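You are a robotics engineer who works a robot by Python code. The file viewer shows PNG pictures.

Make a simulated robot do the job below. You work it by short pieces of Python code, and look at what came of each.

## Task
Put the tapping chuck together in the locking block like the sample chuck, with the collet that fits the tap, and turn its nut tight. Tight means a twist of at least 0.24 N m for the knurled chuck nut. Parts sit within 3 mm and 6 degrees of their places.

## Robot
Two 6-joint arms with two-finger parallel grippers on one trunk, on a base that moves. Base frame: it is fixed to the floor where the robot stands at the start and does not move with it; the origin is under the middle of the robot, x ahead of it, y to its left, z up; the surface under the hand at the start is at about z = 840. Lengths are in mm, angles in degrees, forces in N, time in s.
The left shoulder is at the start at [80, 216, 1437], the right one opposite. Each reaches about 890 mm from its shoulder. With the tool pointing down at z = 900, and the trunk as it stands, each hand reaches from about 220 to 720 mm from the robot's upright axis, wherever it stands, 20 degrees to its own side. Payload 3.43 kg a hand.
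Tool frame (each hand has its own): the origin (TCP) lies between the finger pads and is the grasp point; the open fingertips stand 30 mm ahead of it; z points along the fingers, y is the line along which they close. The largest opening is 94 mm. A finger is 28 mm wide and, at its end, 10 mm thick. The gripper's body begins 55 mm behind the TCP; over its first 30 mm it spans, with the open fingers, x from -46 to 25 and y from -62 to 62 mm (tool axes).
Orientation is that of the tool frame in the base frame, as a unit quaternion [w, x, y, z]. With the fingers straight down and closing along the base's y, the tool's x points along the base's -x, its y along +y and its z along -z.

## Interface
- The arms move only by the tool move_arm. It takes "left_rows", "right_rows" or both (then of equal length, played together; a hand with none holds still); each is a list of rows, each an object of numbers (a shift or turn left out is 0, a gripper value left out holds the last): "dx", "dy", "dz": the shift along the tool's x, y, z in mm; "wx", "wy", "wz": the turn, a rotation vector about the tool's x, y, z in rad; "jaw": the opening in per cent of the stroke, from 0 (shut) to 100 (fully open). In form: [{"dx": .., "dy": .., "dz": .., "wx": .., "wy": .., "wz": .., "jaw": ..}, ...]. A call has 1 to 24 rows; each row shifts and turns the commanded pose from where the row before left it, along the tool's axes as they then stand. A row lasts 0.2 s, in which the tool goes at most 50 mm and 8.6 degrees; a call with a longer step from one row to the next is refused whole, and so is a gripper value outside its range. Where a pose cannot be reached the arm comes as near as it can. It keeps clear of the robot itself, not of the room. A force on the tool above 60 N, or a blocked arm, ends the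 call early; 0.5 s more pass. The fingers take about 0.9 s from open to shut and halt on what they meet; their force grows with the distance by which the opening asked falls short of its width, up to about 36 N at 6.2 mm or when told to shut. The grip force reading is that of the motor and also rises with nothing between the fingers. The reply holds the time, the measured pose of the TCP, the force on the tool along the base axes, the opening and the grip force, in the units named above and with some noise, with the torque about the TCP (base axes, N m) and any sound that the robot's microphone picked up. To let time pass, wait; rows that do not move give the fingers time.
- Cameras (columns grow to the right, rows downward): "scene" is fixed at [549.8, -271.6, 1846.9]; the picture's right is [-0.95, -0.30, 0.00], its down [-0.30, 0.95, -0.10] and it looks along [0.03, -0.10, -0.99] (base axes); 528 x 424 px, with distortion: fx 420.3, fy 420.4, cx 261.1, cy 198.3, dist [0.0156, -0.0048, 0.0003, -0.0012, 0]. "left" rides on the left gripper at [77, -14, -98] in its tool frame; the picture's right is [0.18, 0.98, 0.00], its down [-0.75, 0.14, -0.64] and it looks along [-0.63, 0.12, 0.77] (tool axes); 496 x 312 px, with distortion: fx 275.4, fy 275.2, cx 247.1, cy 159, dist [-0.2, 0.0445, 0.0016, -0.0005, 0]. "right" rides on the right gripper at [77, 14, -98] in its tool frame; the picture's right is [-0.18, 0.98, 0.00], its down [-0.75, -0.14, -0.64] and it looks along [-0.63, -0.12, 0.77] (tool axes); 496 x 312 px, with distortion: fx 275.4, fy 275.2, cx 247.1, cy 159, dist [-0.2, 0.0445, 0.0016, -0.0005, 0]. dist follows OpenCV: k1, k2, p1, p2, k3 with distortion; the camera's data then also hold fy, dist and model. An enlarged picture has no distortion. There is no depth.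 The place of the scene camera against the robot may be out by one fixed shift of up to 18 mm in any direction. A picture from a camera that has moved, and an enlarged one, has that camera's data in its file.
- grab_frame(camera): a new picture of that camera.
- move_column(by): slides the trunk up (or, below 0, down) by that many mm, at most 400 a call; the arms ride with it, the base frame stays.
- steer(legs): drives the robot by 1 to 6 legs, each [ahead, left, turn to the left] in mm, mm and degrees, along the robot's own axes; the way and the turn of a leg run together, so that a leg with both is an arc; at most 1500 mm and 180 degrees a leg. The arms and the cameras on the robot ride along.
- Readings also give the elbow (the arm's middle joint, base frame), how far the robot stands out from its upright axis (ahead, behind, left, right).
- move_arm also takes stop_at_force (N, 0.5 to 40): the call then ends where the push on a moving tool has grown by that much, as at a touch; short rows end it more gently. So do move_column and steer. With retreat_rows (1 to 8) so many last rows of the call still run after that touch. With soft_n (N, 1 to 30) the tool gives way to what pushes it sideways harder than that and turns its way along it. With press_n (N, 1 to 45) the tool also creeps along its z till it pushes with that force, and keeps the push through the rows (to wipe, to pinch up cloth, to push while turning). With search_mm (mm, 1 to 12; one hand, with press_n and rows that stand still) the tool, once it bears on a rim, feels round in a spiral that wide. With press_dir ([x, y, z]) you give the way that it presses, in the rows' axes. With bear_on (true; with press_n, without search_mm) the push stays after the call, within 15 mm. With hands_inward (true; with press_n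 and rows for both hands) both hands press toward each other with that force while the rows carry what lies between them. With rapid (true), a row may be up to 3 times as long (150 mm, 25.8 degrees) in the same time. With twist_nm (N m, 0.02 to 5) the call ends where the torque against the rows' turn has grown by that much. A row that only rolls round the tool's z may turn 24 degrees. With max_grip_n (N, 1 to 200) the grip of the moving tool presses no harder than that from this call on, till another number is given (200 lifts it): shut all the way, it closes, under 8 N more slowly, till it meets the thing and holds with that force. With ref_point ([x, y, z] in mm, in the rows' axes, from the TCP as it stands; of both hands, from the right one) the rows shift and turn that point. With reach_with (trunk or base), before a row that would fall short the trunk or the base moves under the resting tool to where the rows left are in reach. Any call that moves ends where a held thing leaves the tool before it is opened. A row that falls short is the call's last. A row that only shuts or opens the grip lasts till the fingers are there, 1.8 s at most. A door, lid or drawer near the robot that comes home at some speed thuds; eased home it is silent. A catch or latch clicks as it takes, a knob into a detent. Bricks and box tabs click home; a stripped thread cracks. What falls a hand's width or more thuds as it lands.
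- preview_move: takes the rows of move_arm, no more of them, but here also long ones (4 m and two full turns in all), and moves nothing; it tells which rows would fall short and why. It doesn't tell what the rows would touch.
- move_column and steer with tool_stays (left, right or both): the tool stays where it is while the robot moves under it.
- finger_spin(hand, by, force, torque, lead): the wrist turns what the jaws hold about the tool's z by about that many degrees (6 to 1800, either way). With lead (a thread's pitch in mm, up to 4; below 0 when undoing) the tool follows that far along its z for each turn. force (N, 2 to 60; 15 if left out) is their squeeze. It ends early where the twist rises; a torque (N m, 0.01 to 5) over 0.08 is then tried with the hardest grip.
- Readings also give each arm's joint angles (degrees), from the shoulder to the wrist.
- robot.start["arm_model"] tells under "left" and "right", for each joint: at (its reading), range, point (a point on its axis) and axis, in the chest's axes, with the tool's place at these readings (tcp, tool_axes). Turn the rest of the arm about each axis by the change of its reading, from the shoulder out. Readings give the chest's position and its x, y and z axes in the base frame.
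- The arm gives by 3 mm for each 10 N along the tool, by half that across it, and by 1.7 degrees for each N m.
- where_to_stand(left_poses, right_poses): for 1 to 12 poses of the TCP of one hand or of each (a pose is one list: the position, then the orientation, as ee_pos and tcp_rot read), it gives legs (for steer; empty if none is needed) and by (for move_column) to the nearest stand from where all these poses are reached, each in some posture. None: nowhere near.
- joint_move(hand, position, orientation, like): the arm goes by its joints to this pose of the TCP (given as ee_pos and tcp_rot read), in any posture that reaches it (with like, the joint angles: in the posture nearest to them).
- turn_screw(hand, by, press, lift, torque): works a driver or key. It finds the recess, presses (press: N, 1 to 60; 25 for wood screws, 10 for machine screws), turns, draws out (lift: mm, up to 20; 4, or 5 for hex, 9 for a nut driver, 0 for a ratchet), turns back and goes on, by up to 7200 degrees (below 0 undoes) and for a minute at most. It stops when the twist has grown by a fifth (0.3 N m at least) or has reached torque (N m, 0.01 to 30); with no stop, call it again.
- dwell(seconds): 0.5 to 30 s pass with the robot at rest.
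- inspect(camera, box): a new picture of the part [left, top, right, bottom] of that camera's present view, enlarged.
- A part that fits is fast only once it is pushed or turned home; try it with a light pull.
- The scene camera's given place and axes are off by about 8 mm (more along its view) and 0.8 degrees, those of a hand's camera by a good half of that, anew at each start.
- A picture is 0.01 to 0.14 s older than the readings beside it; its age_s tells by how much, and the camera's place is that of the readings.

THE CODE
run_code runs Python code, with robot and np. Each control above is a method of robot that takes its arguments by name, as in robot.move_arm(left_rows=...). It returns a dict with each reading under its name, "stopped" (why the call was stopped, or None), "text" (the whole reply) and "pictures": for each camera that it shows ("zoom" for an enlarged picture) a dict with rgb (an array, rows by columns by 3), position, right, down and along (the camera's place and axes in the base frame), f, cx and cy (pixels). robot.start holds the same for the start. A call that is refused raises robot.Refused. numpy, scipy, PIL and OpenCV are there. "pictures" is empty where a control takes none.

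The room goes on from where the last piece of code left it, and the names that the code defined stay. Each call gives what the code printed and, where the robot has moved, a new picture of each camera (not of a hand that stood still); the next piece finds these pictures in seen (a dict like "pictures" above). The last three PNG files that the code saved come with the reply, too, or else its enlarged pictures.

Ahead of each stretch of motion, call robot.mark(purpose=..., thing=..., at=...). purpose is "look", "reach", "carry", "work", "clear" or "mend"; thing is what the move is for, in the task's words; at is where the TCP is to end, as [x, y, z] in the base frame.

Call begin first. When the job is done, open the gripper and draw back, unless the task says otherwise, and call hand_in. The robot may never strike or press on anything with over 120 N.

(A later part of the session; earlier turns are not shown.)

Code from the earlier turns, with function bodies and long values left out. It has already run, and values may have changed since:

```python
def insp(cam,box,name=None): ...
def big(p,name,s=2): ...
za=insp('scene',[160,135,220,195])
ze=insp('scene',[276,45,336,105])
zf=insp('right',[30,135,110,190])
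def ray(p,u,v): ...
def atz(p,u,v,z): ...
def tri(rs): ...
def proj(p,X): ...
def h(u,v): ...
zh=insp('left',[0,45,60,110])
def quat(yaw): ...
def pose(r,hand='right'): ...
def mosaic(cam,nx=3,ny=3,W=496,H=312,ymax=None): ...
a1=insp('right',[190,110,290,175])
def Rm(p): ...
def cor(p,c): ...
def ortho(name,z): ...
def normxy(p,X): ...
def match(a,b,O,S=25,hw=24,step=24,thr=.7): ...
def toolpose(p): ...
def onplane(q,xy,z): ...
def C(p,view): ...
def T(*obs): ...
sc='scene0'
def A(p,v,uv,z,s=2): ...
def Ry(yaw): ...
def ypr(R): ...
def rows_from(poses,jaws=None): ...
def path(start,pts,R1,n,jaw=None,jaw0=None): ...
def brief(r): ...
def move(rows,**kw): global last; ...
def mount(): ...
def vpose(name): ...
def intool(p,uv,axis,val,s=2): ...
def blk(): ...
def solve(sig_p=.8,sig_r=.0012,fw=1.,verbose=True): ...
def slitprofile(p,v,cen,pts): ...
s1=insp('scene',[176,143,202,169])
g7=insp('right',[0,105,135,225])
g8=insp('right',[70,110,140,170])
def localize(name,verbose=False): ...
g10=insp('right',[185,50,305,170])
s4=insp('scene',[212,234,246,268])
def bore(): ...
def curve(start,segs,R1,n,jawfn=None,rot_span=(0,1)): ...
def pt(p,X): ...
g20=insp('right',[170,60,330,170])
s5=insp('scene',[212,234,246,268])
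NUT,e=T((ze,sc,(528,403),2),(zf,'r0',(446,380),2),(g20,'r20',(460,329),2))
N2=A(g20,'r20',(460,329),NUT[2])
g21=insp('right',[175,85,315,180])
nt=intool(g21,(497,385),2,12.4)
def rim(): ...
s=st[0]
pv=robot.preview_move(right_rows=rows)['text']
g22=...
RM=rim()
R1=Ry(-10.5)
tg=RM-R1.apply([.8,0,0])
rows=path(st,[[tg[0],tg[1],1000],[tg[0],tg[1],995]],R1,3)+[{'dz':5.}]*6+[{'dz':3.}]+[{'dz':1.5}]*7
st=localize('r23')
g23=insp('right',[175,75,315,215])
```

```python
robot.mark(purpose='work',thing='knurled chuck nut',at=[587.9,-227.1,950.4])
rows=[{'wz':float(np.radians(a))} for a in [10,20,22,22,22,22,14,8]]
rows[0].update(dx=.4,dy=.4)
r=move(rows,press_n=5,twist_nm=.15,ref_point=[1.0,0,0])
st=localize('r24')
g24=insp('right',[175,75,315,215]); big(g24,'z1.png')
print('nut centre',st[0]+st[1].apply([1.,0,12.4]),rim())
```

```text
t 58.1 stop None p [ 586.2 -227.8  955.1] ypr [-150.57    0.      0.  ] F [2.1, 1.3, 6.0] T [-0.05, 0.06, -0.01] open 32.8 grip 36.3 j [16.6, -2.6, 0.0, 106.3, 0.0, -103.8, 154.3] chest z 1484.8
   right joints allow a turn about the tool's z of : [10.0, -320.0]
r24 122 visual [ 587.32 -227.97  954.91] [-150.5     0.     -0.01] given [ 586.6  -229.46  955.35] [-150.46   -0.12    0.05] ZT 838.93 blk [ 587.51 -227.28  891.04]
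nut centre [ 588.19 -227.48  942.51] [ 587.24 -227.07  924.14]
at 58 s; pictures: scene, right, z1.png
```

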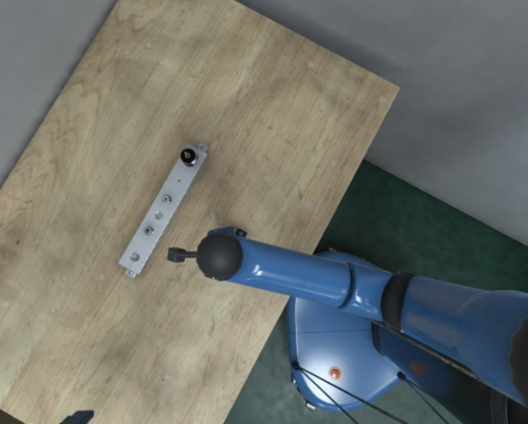

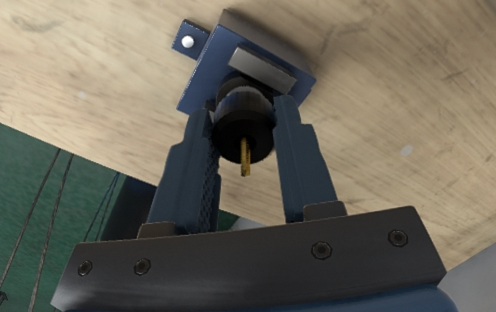

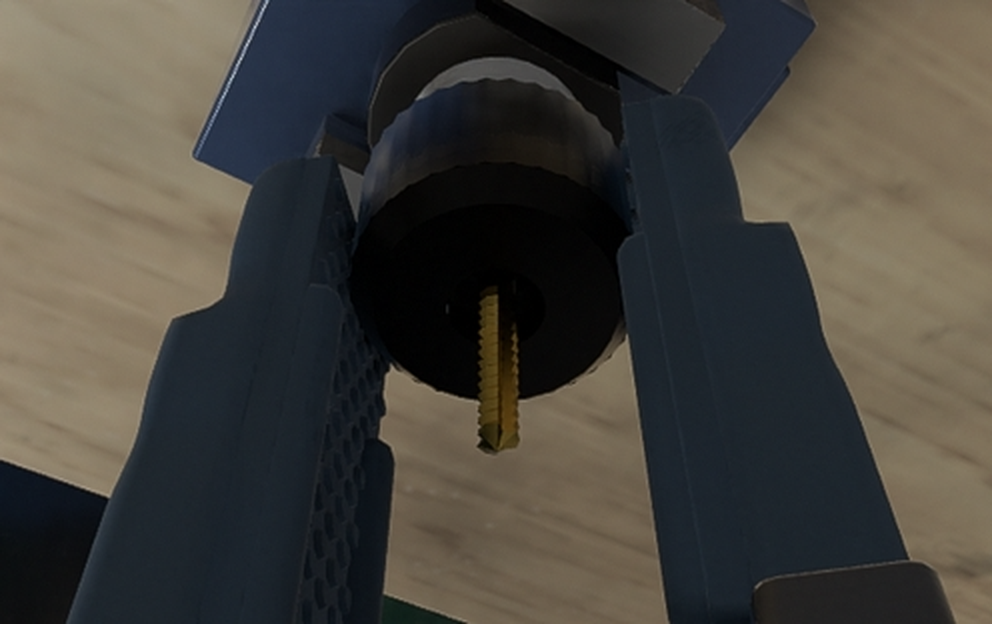

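```python
for k in ['r23','r24']:
    p,R=vpose(k);print(k,p,p+R.apply([1.,0,12.4]))
print('tap tip',T((g23,'r23',(497,447),2),(g24,'r24',(499,451),2),(s5,sc,(509,470),2)))
st=vpose('r24');cen=st[0]+st[1].apply([1.,0,0])+[-.1,.1,0]
p0=st[0]+[-.3,-.2,-1.8]
angs=np.cumsum([0,0,0,12,22,23,23,23,23,23,20,11])
poses=[(p0,st[1]),(p0+[0,0,1.6],st[1]),(p0+[0,0,1.6],st[1])]+[(np.r_[cen[:2],st[0][2]-.2],Ry(-150.5+a)) for a in angs[3:]]
rows=rows_from(poses,[41/94*100]*len(poses))
sh=rows[2]
rows=[{'dz':-1.6,'jaw':41/94*100},{'jaw':41/94*100},{'dx':sh['dx'],'dy':sh['dy'],'wz':float(np.radians(-8))}]+[{'wz':float(np.radians(-a))} for a in [20,23,23,23,23,23,23,14]]
r=move(rows)
st=localize('r25')
g25=insp('right',[175,75,315,215]); big(g25,'z1.png')
print(cen)
```

```text
r23 [ 589.36 -227.67  955.48] [ 588.38 -227.47  943.08]
r24 [ 587.32 -227.97  954.91] [ 588.19 -227.48  942.51]
tap tip (array([ 587.28, -227.64,  965.93]), [0.86, 0.68, 1.18])
t 60.8 stop None p [ 586.3 -227.5  954.7] ypr [29.66 -0.36  0.02] F [-0.7, 0.8, 0.9] T [0.02, -0.01, -0.03] open 41.0 grip 0.0 j [16.6, -2.8, 0.0, 106.6, 0.1, -103.4, -25.9] chest z 1484.8
   right joints allow a turn about the tool's z of : [190.0, -140.0]
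r25 106 visual [ 587.81 -227.18  954.51] [29.73 -0.3   0.  ] given [ 586.92 -227.85  954.47] [29.64 -0.27  0.01] ZT 838.83 blk [ 587.5  -227.33  890.94]
[ 588.09 -227.38  954.91]
at 61 s; pictures: scene, right, z1.png
```

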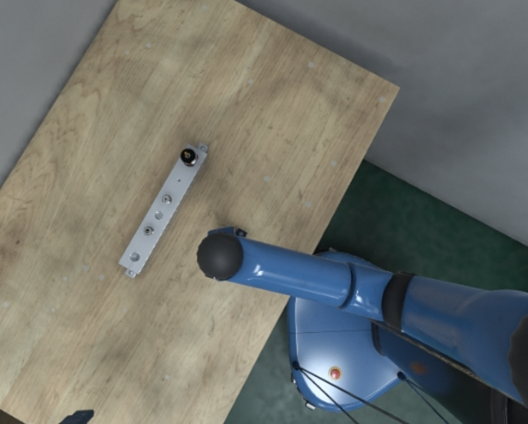

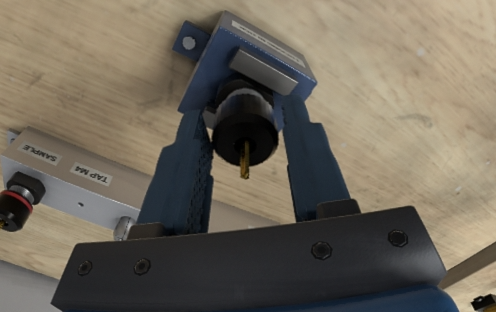

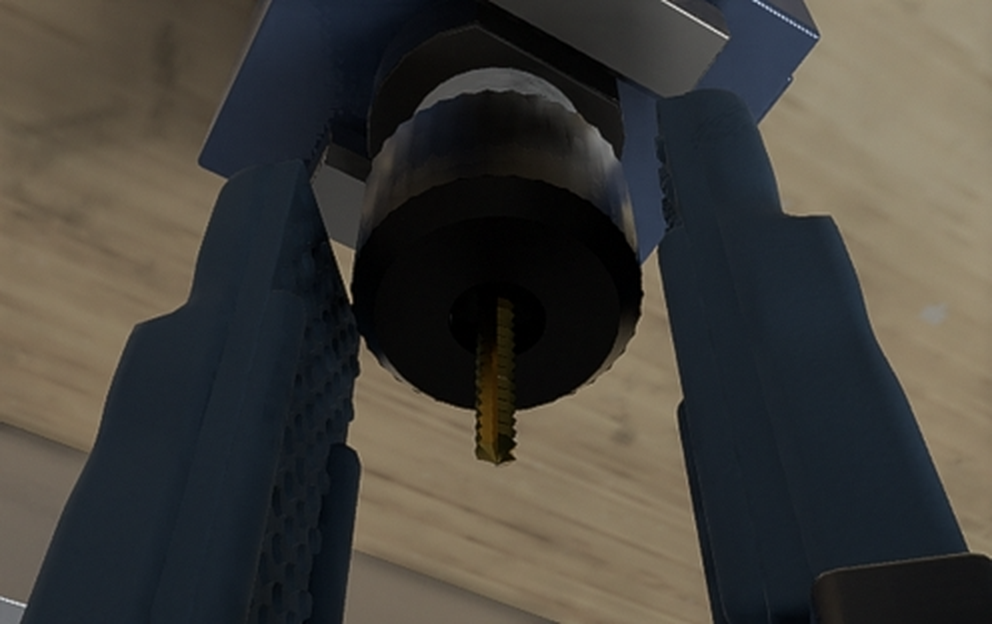

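```python
print(intool(g25,(497,319),2,12.0))
last=robot.finger_spin(hand='right',by=1400,force=15,torque=.34,lead=1.5)
print(last['text'])
st=localize('r26')
g26=insp('right',[175,75,315,215]); big(g26,'z1.png')
```

```text
[-0.31 -0.28 12.  ]
time_s: 123.2
left_ee_pos: [693.6, 122.6, 1162.3]
left_tcp_rot: [0.0, -0.177, 0.984, -0.001]
left_ft_force: [-0.1, -0.1, -0.1]
left_mean force: [0.12, -0.35, -0.04]
left_wrist_torque: [0.01, 0.03, -0.02]
left_opening: 93.8
left_gripper_force: 0.0
left_joint angles: [-23.5, 47.1, 0.0, 68.0, 0.0, -115.2, 23.5]
left_elbow: [390.4, 139.0, 1264.0]
right_ee_pos: [587.6, -227.6, 946.1]
right_tcp_rot: [0.0, 0.192, 0.981, -0.003]
right_ft_force: [0.5, 0.8, 0.2]
right_mean force: [-0.39, -0.21, 0.67]
right_wrist_torque: [0.02, 0.0, 0.0]
right_opening: 51.5
right_gripper_force: 0.0
right_joint angles: [16.4, -2.6, 0.0, 104.8, -0.3, -102.3, 26.2]
right_elbow: [270.4, -248.6, 1124.4]
trunk travel left (down, up): [-816.0, 24.0]
robot x, y, heading: [99.9, -79.0, 20.0]
stands out: [677.0, 400.0, 369.0, 364.0]
chest position: [100.0, -75.1, 1484.8]
chest axes: [[0.9374, 0.3482, -0.0004], [-0.3482, 0.9374, 0.0001], [0.0004, 0.0, 1.0]]
fingers rolled: 1307.0
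strokes: 10
stopped: the twist at the wrist rose to the torque asked for
r26 166 visual [ 589.35 -227.22  946.5 ] [-22.25   0.01  -0.29] given [ 588.06 -227.61  947.79] [-22.25  -0.01  -0.32] ZT 838.88 blk [ 587.44 -227.34  890.99]
at 123 s; pictures: scene, right, z1.png
```

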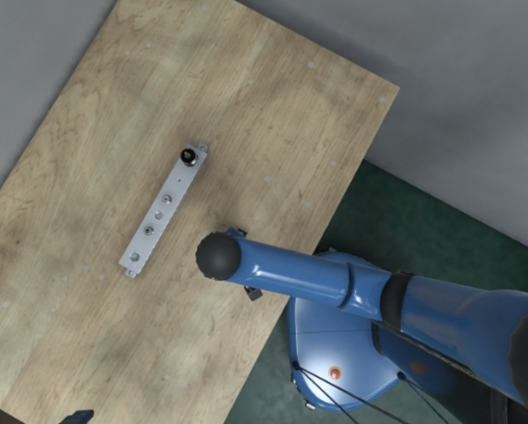

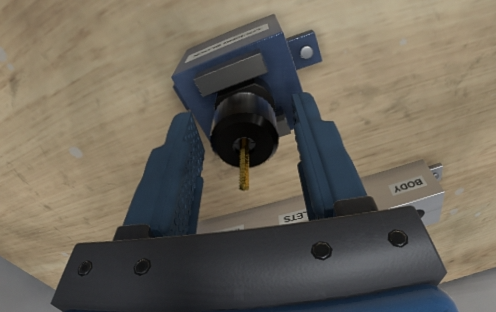

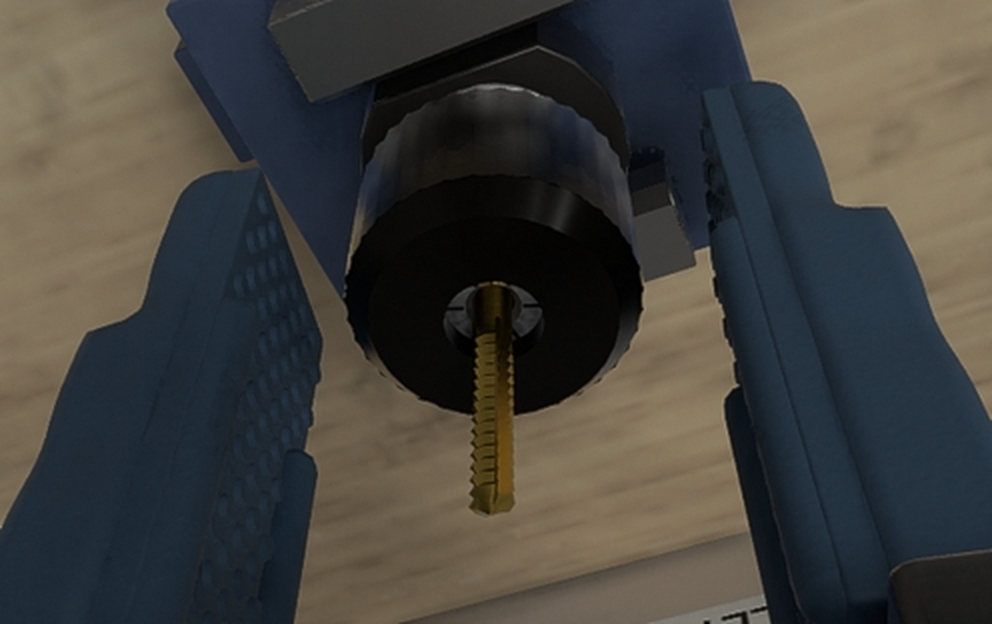

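```python
print([k for k in last if k not in robot.start])
for z in [935,936,937,938,939]: print('nut top',A(g26,'r26',(494,319),z))
for z in [963,965,967]: print('tip',A(g26,'r26',(493,516),z))
print('sample tip',T((s1,sc,(419,331),2),(g7,'r8',(70,572),2)))
print('sample nut',T((s1,sc,(487,407),2),(g7,'r8',(258,386),2)))
print('rack top',T((za,sc,(370,646),2),(zh,'l0',(466,428),2),(a1,'r1',(243,169),2),(g8,'r8',(637,162),2)),blk())
```

```text
['left_mean force', 'right_mean force', 'fingers rolled', 'strokes']
nut top [ 589.01 -227.71  935.  ]
nut top [ 588.37 -227.29  936.  ]
nut top [ 587.74 -226.87  937.  ]
nut top [ 587.1  -226.45  938.  ]
nut top [ 586.46 -226.03  939.  ]
tip [ 591.07 -229.02  963.  ]
tip [ 589.29 -227.85  965.  ]
tip [ 587.51 -226.68  967.  ]
sample tip (array([ 737.92, -397.59,  962.26]), [0.29, 0.29])
sample nut (array([ 737.99, -398.26,  933.44]), [0.13, 0.13])
rack top (array([ 748.52, -344.19,  886.51]), [0.1, 0.19, 0.13, 0.03]) [ 587.44 -227.34  890.99]
at 123 s; pictures: none, as the robot has not moved
```

```python
robot.mark(purpose='work',thing='knurled chuck nut',at=[588.3,-227.3,946.5])
d=st[1].inv().apply(np.array([588.3,-227.3,st[0][2]])-st[0])
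r=move([{'dx':float(d[0]),'dy':float(d[1]),'jaw':0},{'jaw':0}],max_grip_n=200)
r=move([{'wz':float(np.radians(.6))}]*16,twist_nm=.3)
print(r['text'])
g27=insp('right',[175,75,315,215]); big(g27,'z1.png')
```

```text
t 124.1 stop None p [ 586.7 -225.6  947.9] ypr [-22.15  -0.13  -0.09] F [1.4, 1.1, 0.2] T [-0.01, -0.04, -0.01] open 32.5 grip 35.9 j [16.4, -2.9, 0.0, 105.4, -0.2, -102.4, 26.1] chest z 1484.8
   right joints allow a turn about the tool's z of : [140.0, -190.0]
t 125.5 stop stopped in row 5 (right hand): the torque grew by the amount asked; the commanded pose is now the measured one p [ 586.9 -225.3  947.9] ypr [-23.18  -0.2   -0.43] F [-0.2, 0.8, 1.1] T [-0.07, 0.03, 0.08] open 32.5 grip 36.0 j [16.2, -2.7, 0.0, 105.2, -0.4, -102.5, 27.4] chest z 1484.8
   right joints allow a turn about the tool's z of : [140.0, -200.0]
   stopped in row 5 (right hand) : the torque grew by the amount asked; the commanded pose is now the measured one
time_s: 125.5
left_ee_pos: [693.3, 122.6, 1162.5]
left_tcp_rot: [0.0, -0.177, 0.984, -0.001]
left_ft_force: [-0.1, 0.5, 0.2]
left_wrist_torque: [0.0, -0.02, 0.0]
left_opening: 93.8
left_gripper_force: 0.0
left_joint angles: [-23.5, 47.1, 0.0, 68.0, 0.0, -115.1, 23.5]
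left_elbow: [390.4, 139.0, 1264.0]
right_ee_pos: [586.9, -225.3, 947.9]
right_tcp_rot: [0.001, 0.201, 0.98, -0.004]
right_ft_force: [-0.2, 0.8, 1.1]
right_wrist_torque: [-0.07, 0.03, 0.08]
right_opening: 32.5
right_gripper_force: 36.0
right_joint angles: [16.2, -2.7, 0.0, 105.2, -0.4, -102.5, 27.4]
right_elbow: [268.3, -248.2, 1119.9]
right joints allow a turn about the tool's z of: [140.0, -200.0]
trunk travel left (down, up): [-816.0, 24.0]
robot x, y, heading: [99.8, -79.0, 20.0]
stands out: [676.0, 400.0, 369.0, 363.0]
chest position: [99.6, -75.0, 1484.8]
chest axes: [[0.9374, 0.3482, -0.0001], [-0.3482, 0.9374, 0.0], [0.0001, 0.0001, 1.0]]
stopped in row 5 (right hand): the torque grew by the amount asked; the commanded pose is now the measured one
at 125 s; pictures: scene, right, z1.png
```

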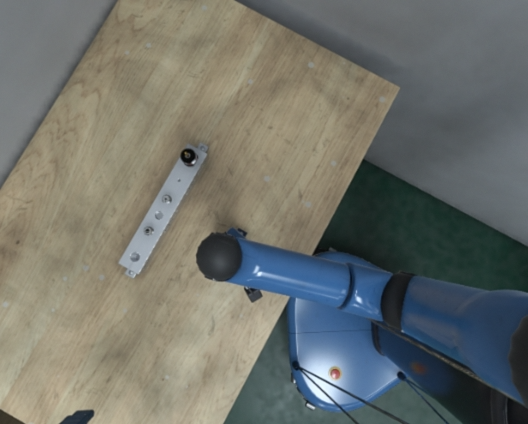

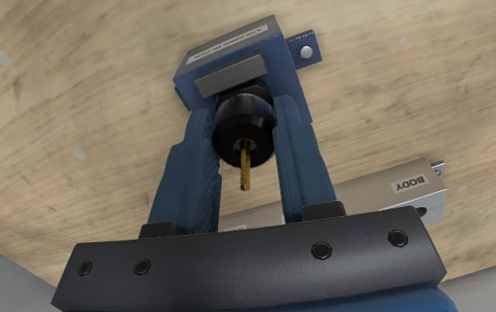

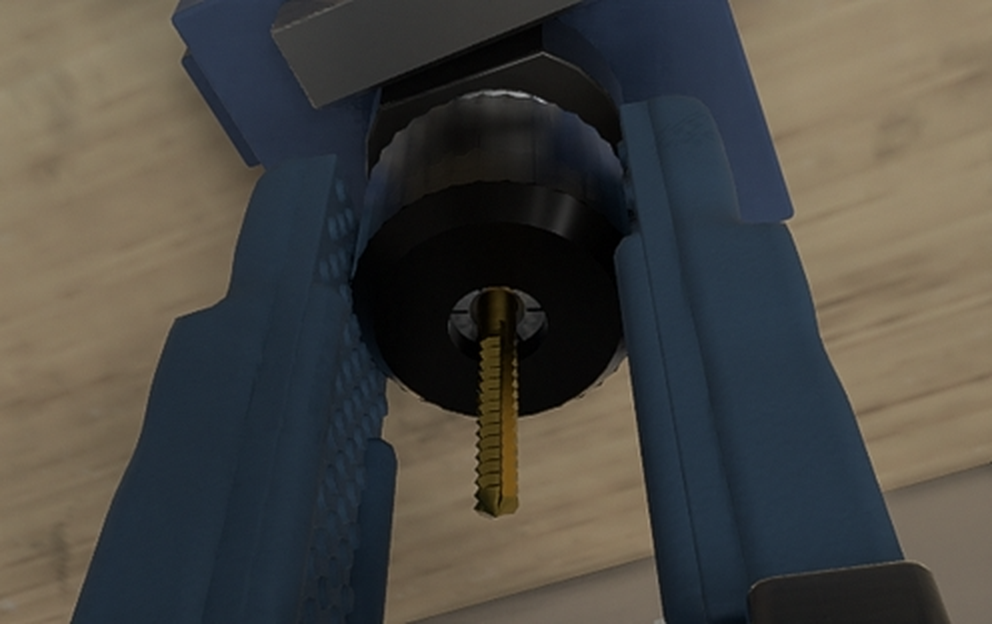

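```python
robot.mark(purpose='clear',thing='tapping chuck',at=[565,-390,1014])
p0=np.array([588.2,-227.,947.]);R0=Ry(-23.2)
pts=[p0+[0,0,z] for z in [0,6,20,38,54]]+[np.array(v,float) for v in [[587.5,-233,1011],[584,-257,1014],[579,-294,1014],[573,-334,1014],[568,-366,1014],[566,-384,1014],[565,-390,1014]]]
rows=[{'jaw':55}]+rows_from([(p,R0) for p in pts],[100]*len(pts))
r=move(rows)
s6=insp('scene',[212,234,246,268]); big(s6,'z1.png')
s7=insp('scene',[105,130,265,290]); big(s7,'z2.png')
st=localize('r28')
uv=proj(C(robot.grab_frame(camera='right')['pictures']['right'],'r28'),[[588,-227,890],[588,-227,966]]);print(uv)
g28=insp('right',[385,30,496,150]); big(g28,'z3.png')
```

```text
t 128.7 stop None p [ 562.1 -389.1 1017.1] ypr [-23.32  -0.05  -0.22] F [0.9, -0.2, 0.1] T [0.0, 0.0, -0.02] open 93.6 grip 0.1 j [44.2, 0.3, 0.0, 114.6, -0.4, -114.7, -0.8] chest z 1484.8
   right joints allow a turn about the tool's z of : [170.0, -170.0]
r28 204 visual [ 564.61 -389.53 1016.59] [-23.2   -0.07  -0.34] given [ 564.72 -390.52 1016.8 ] [-23.31  -0.1   -0.28] ZT 838.92 blk [ 587.42 -227.38  891.04]
[[433.52 -11.37]
 [510.98   6.08]]
at 129 s; pictures: scene, right, z1.png, z2.png, z3.png
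```

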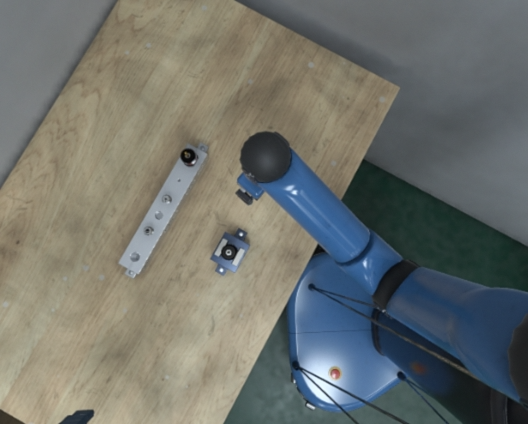

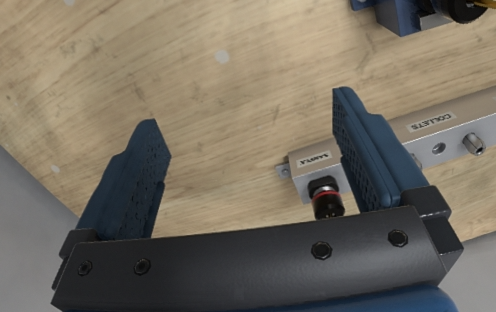

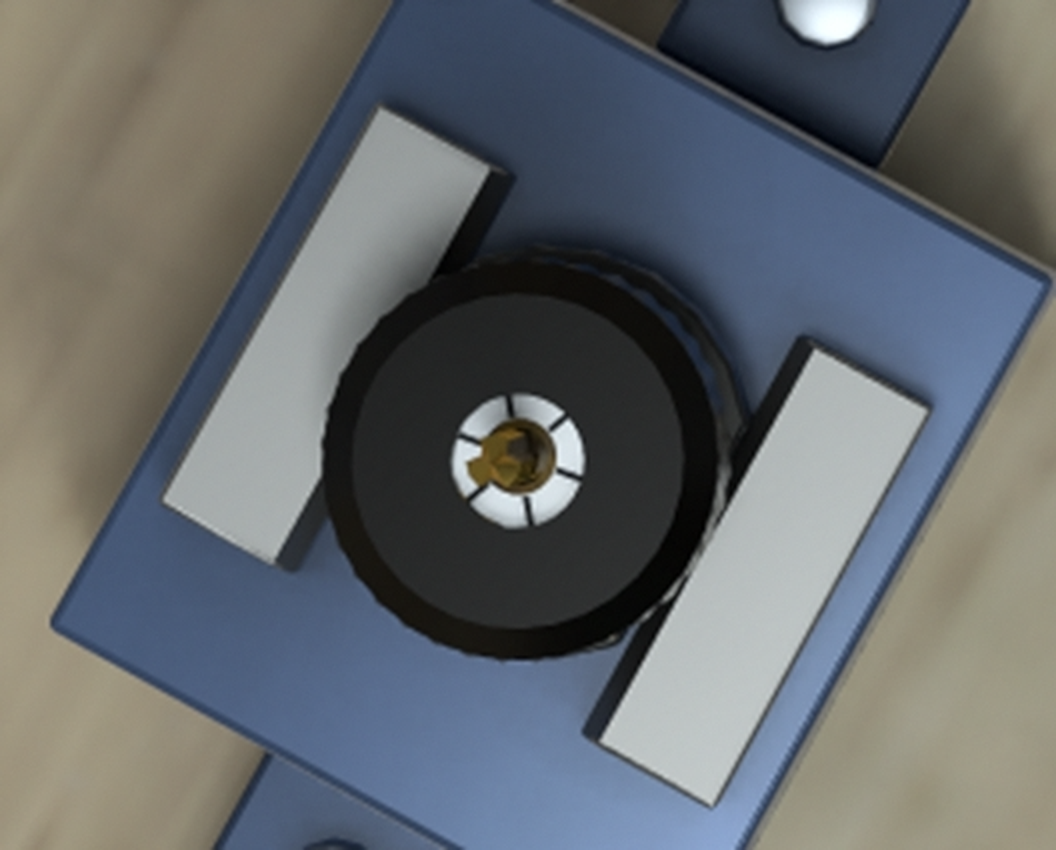

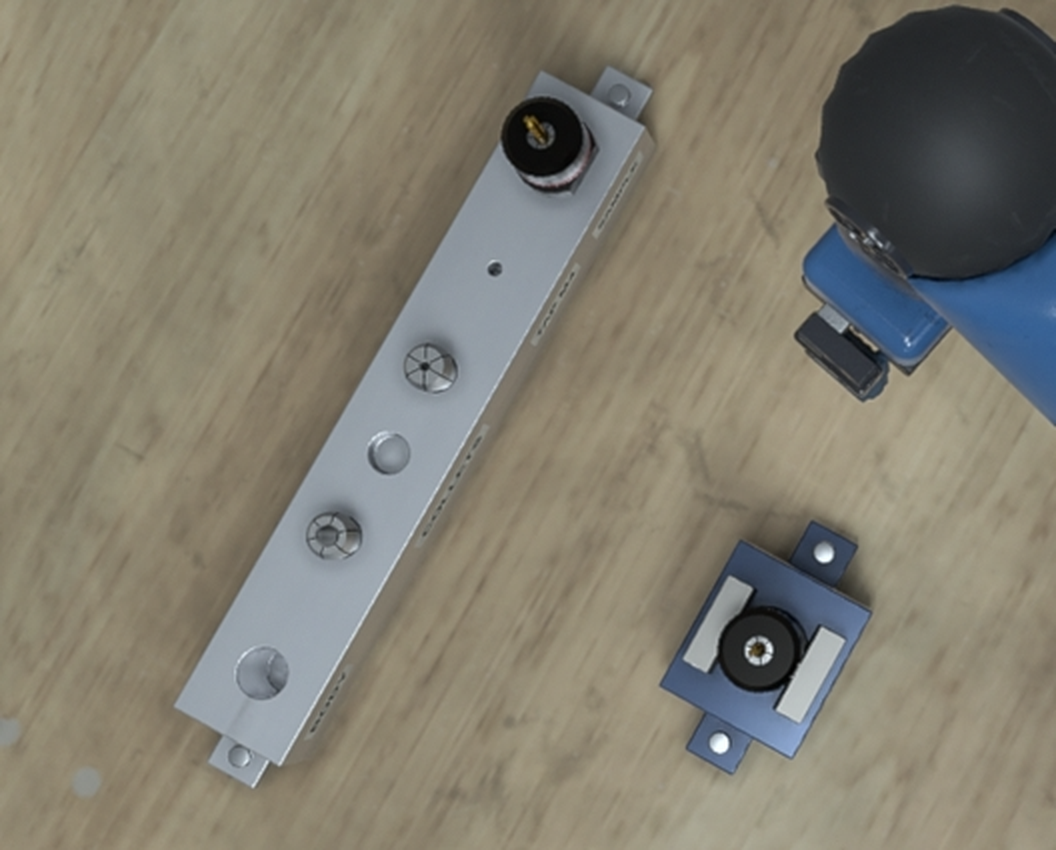

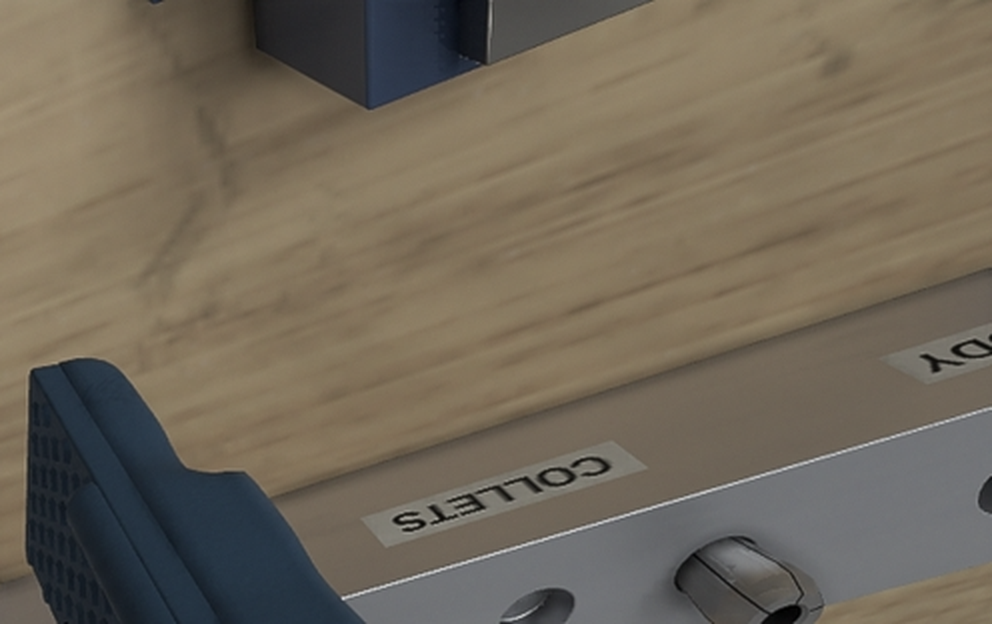

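Request:
hand_in()

```text
Handed in.
```

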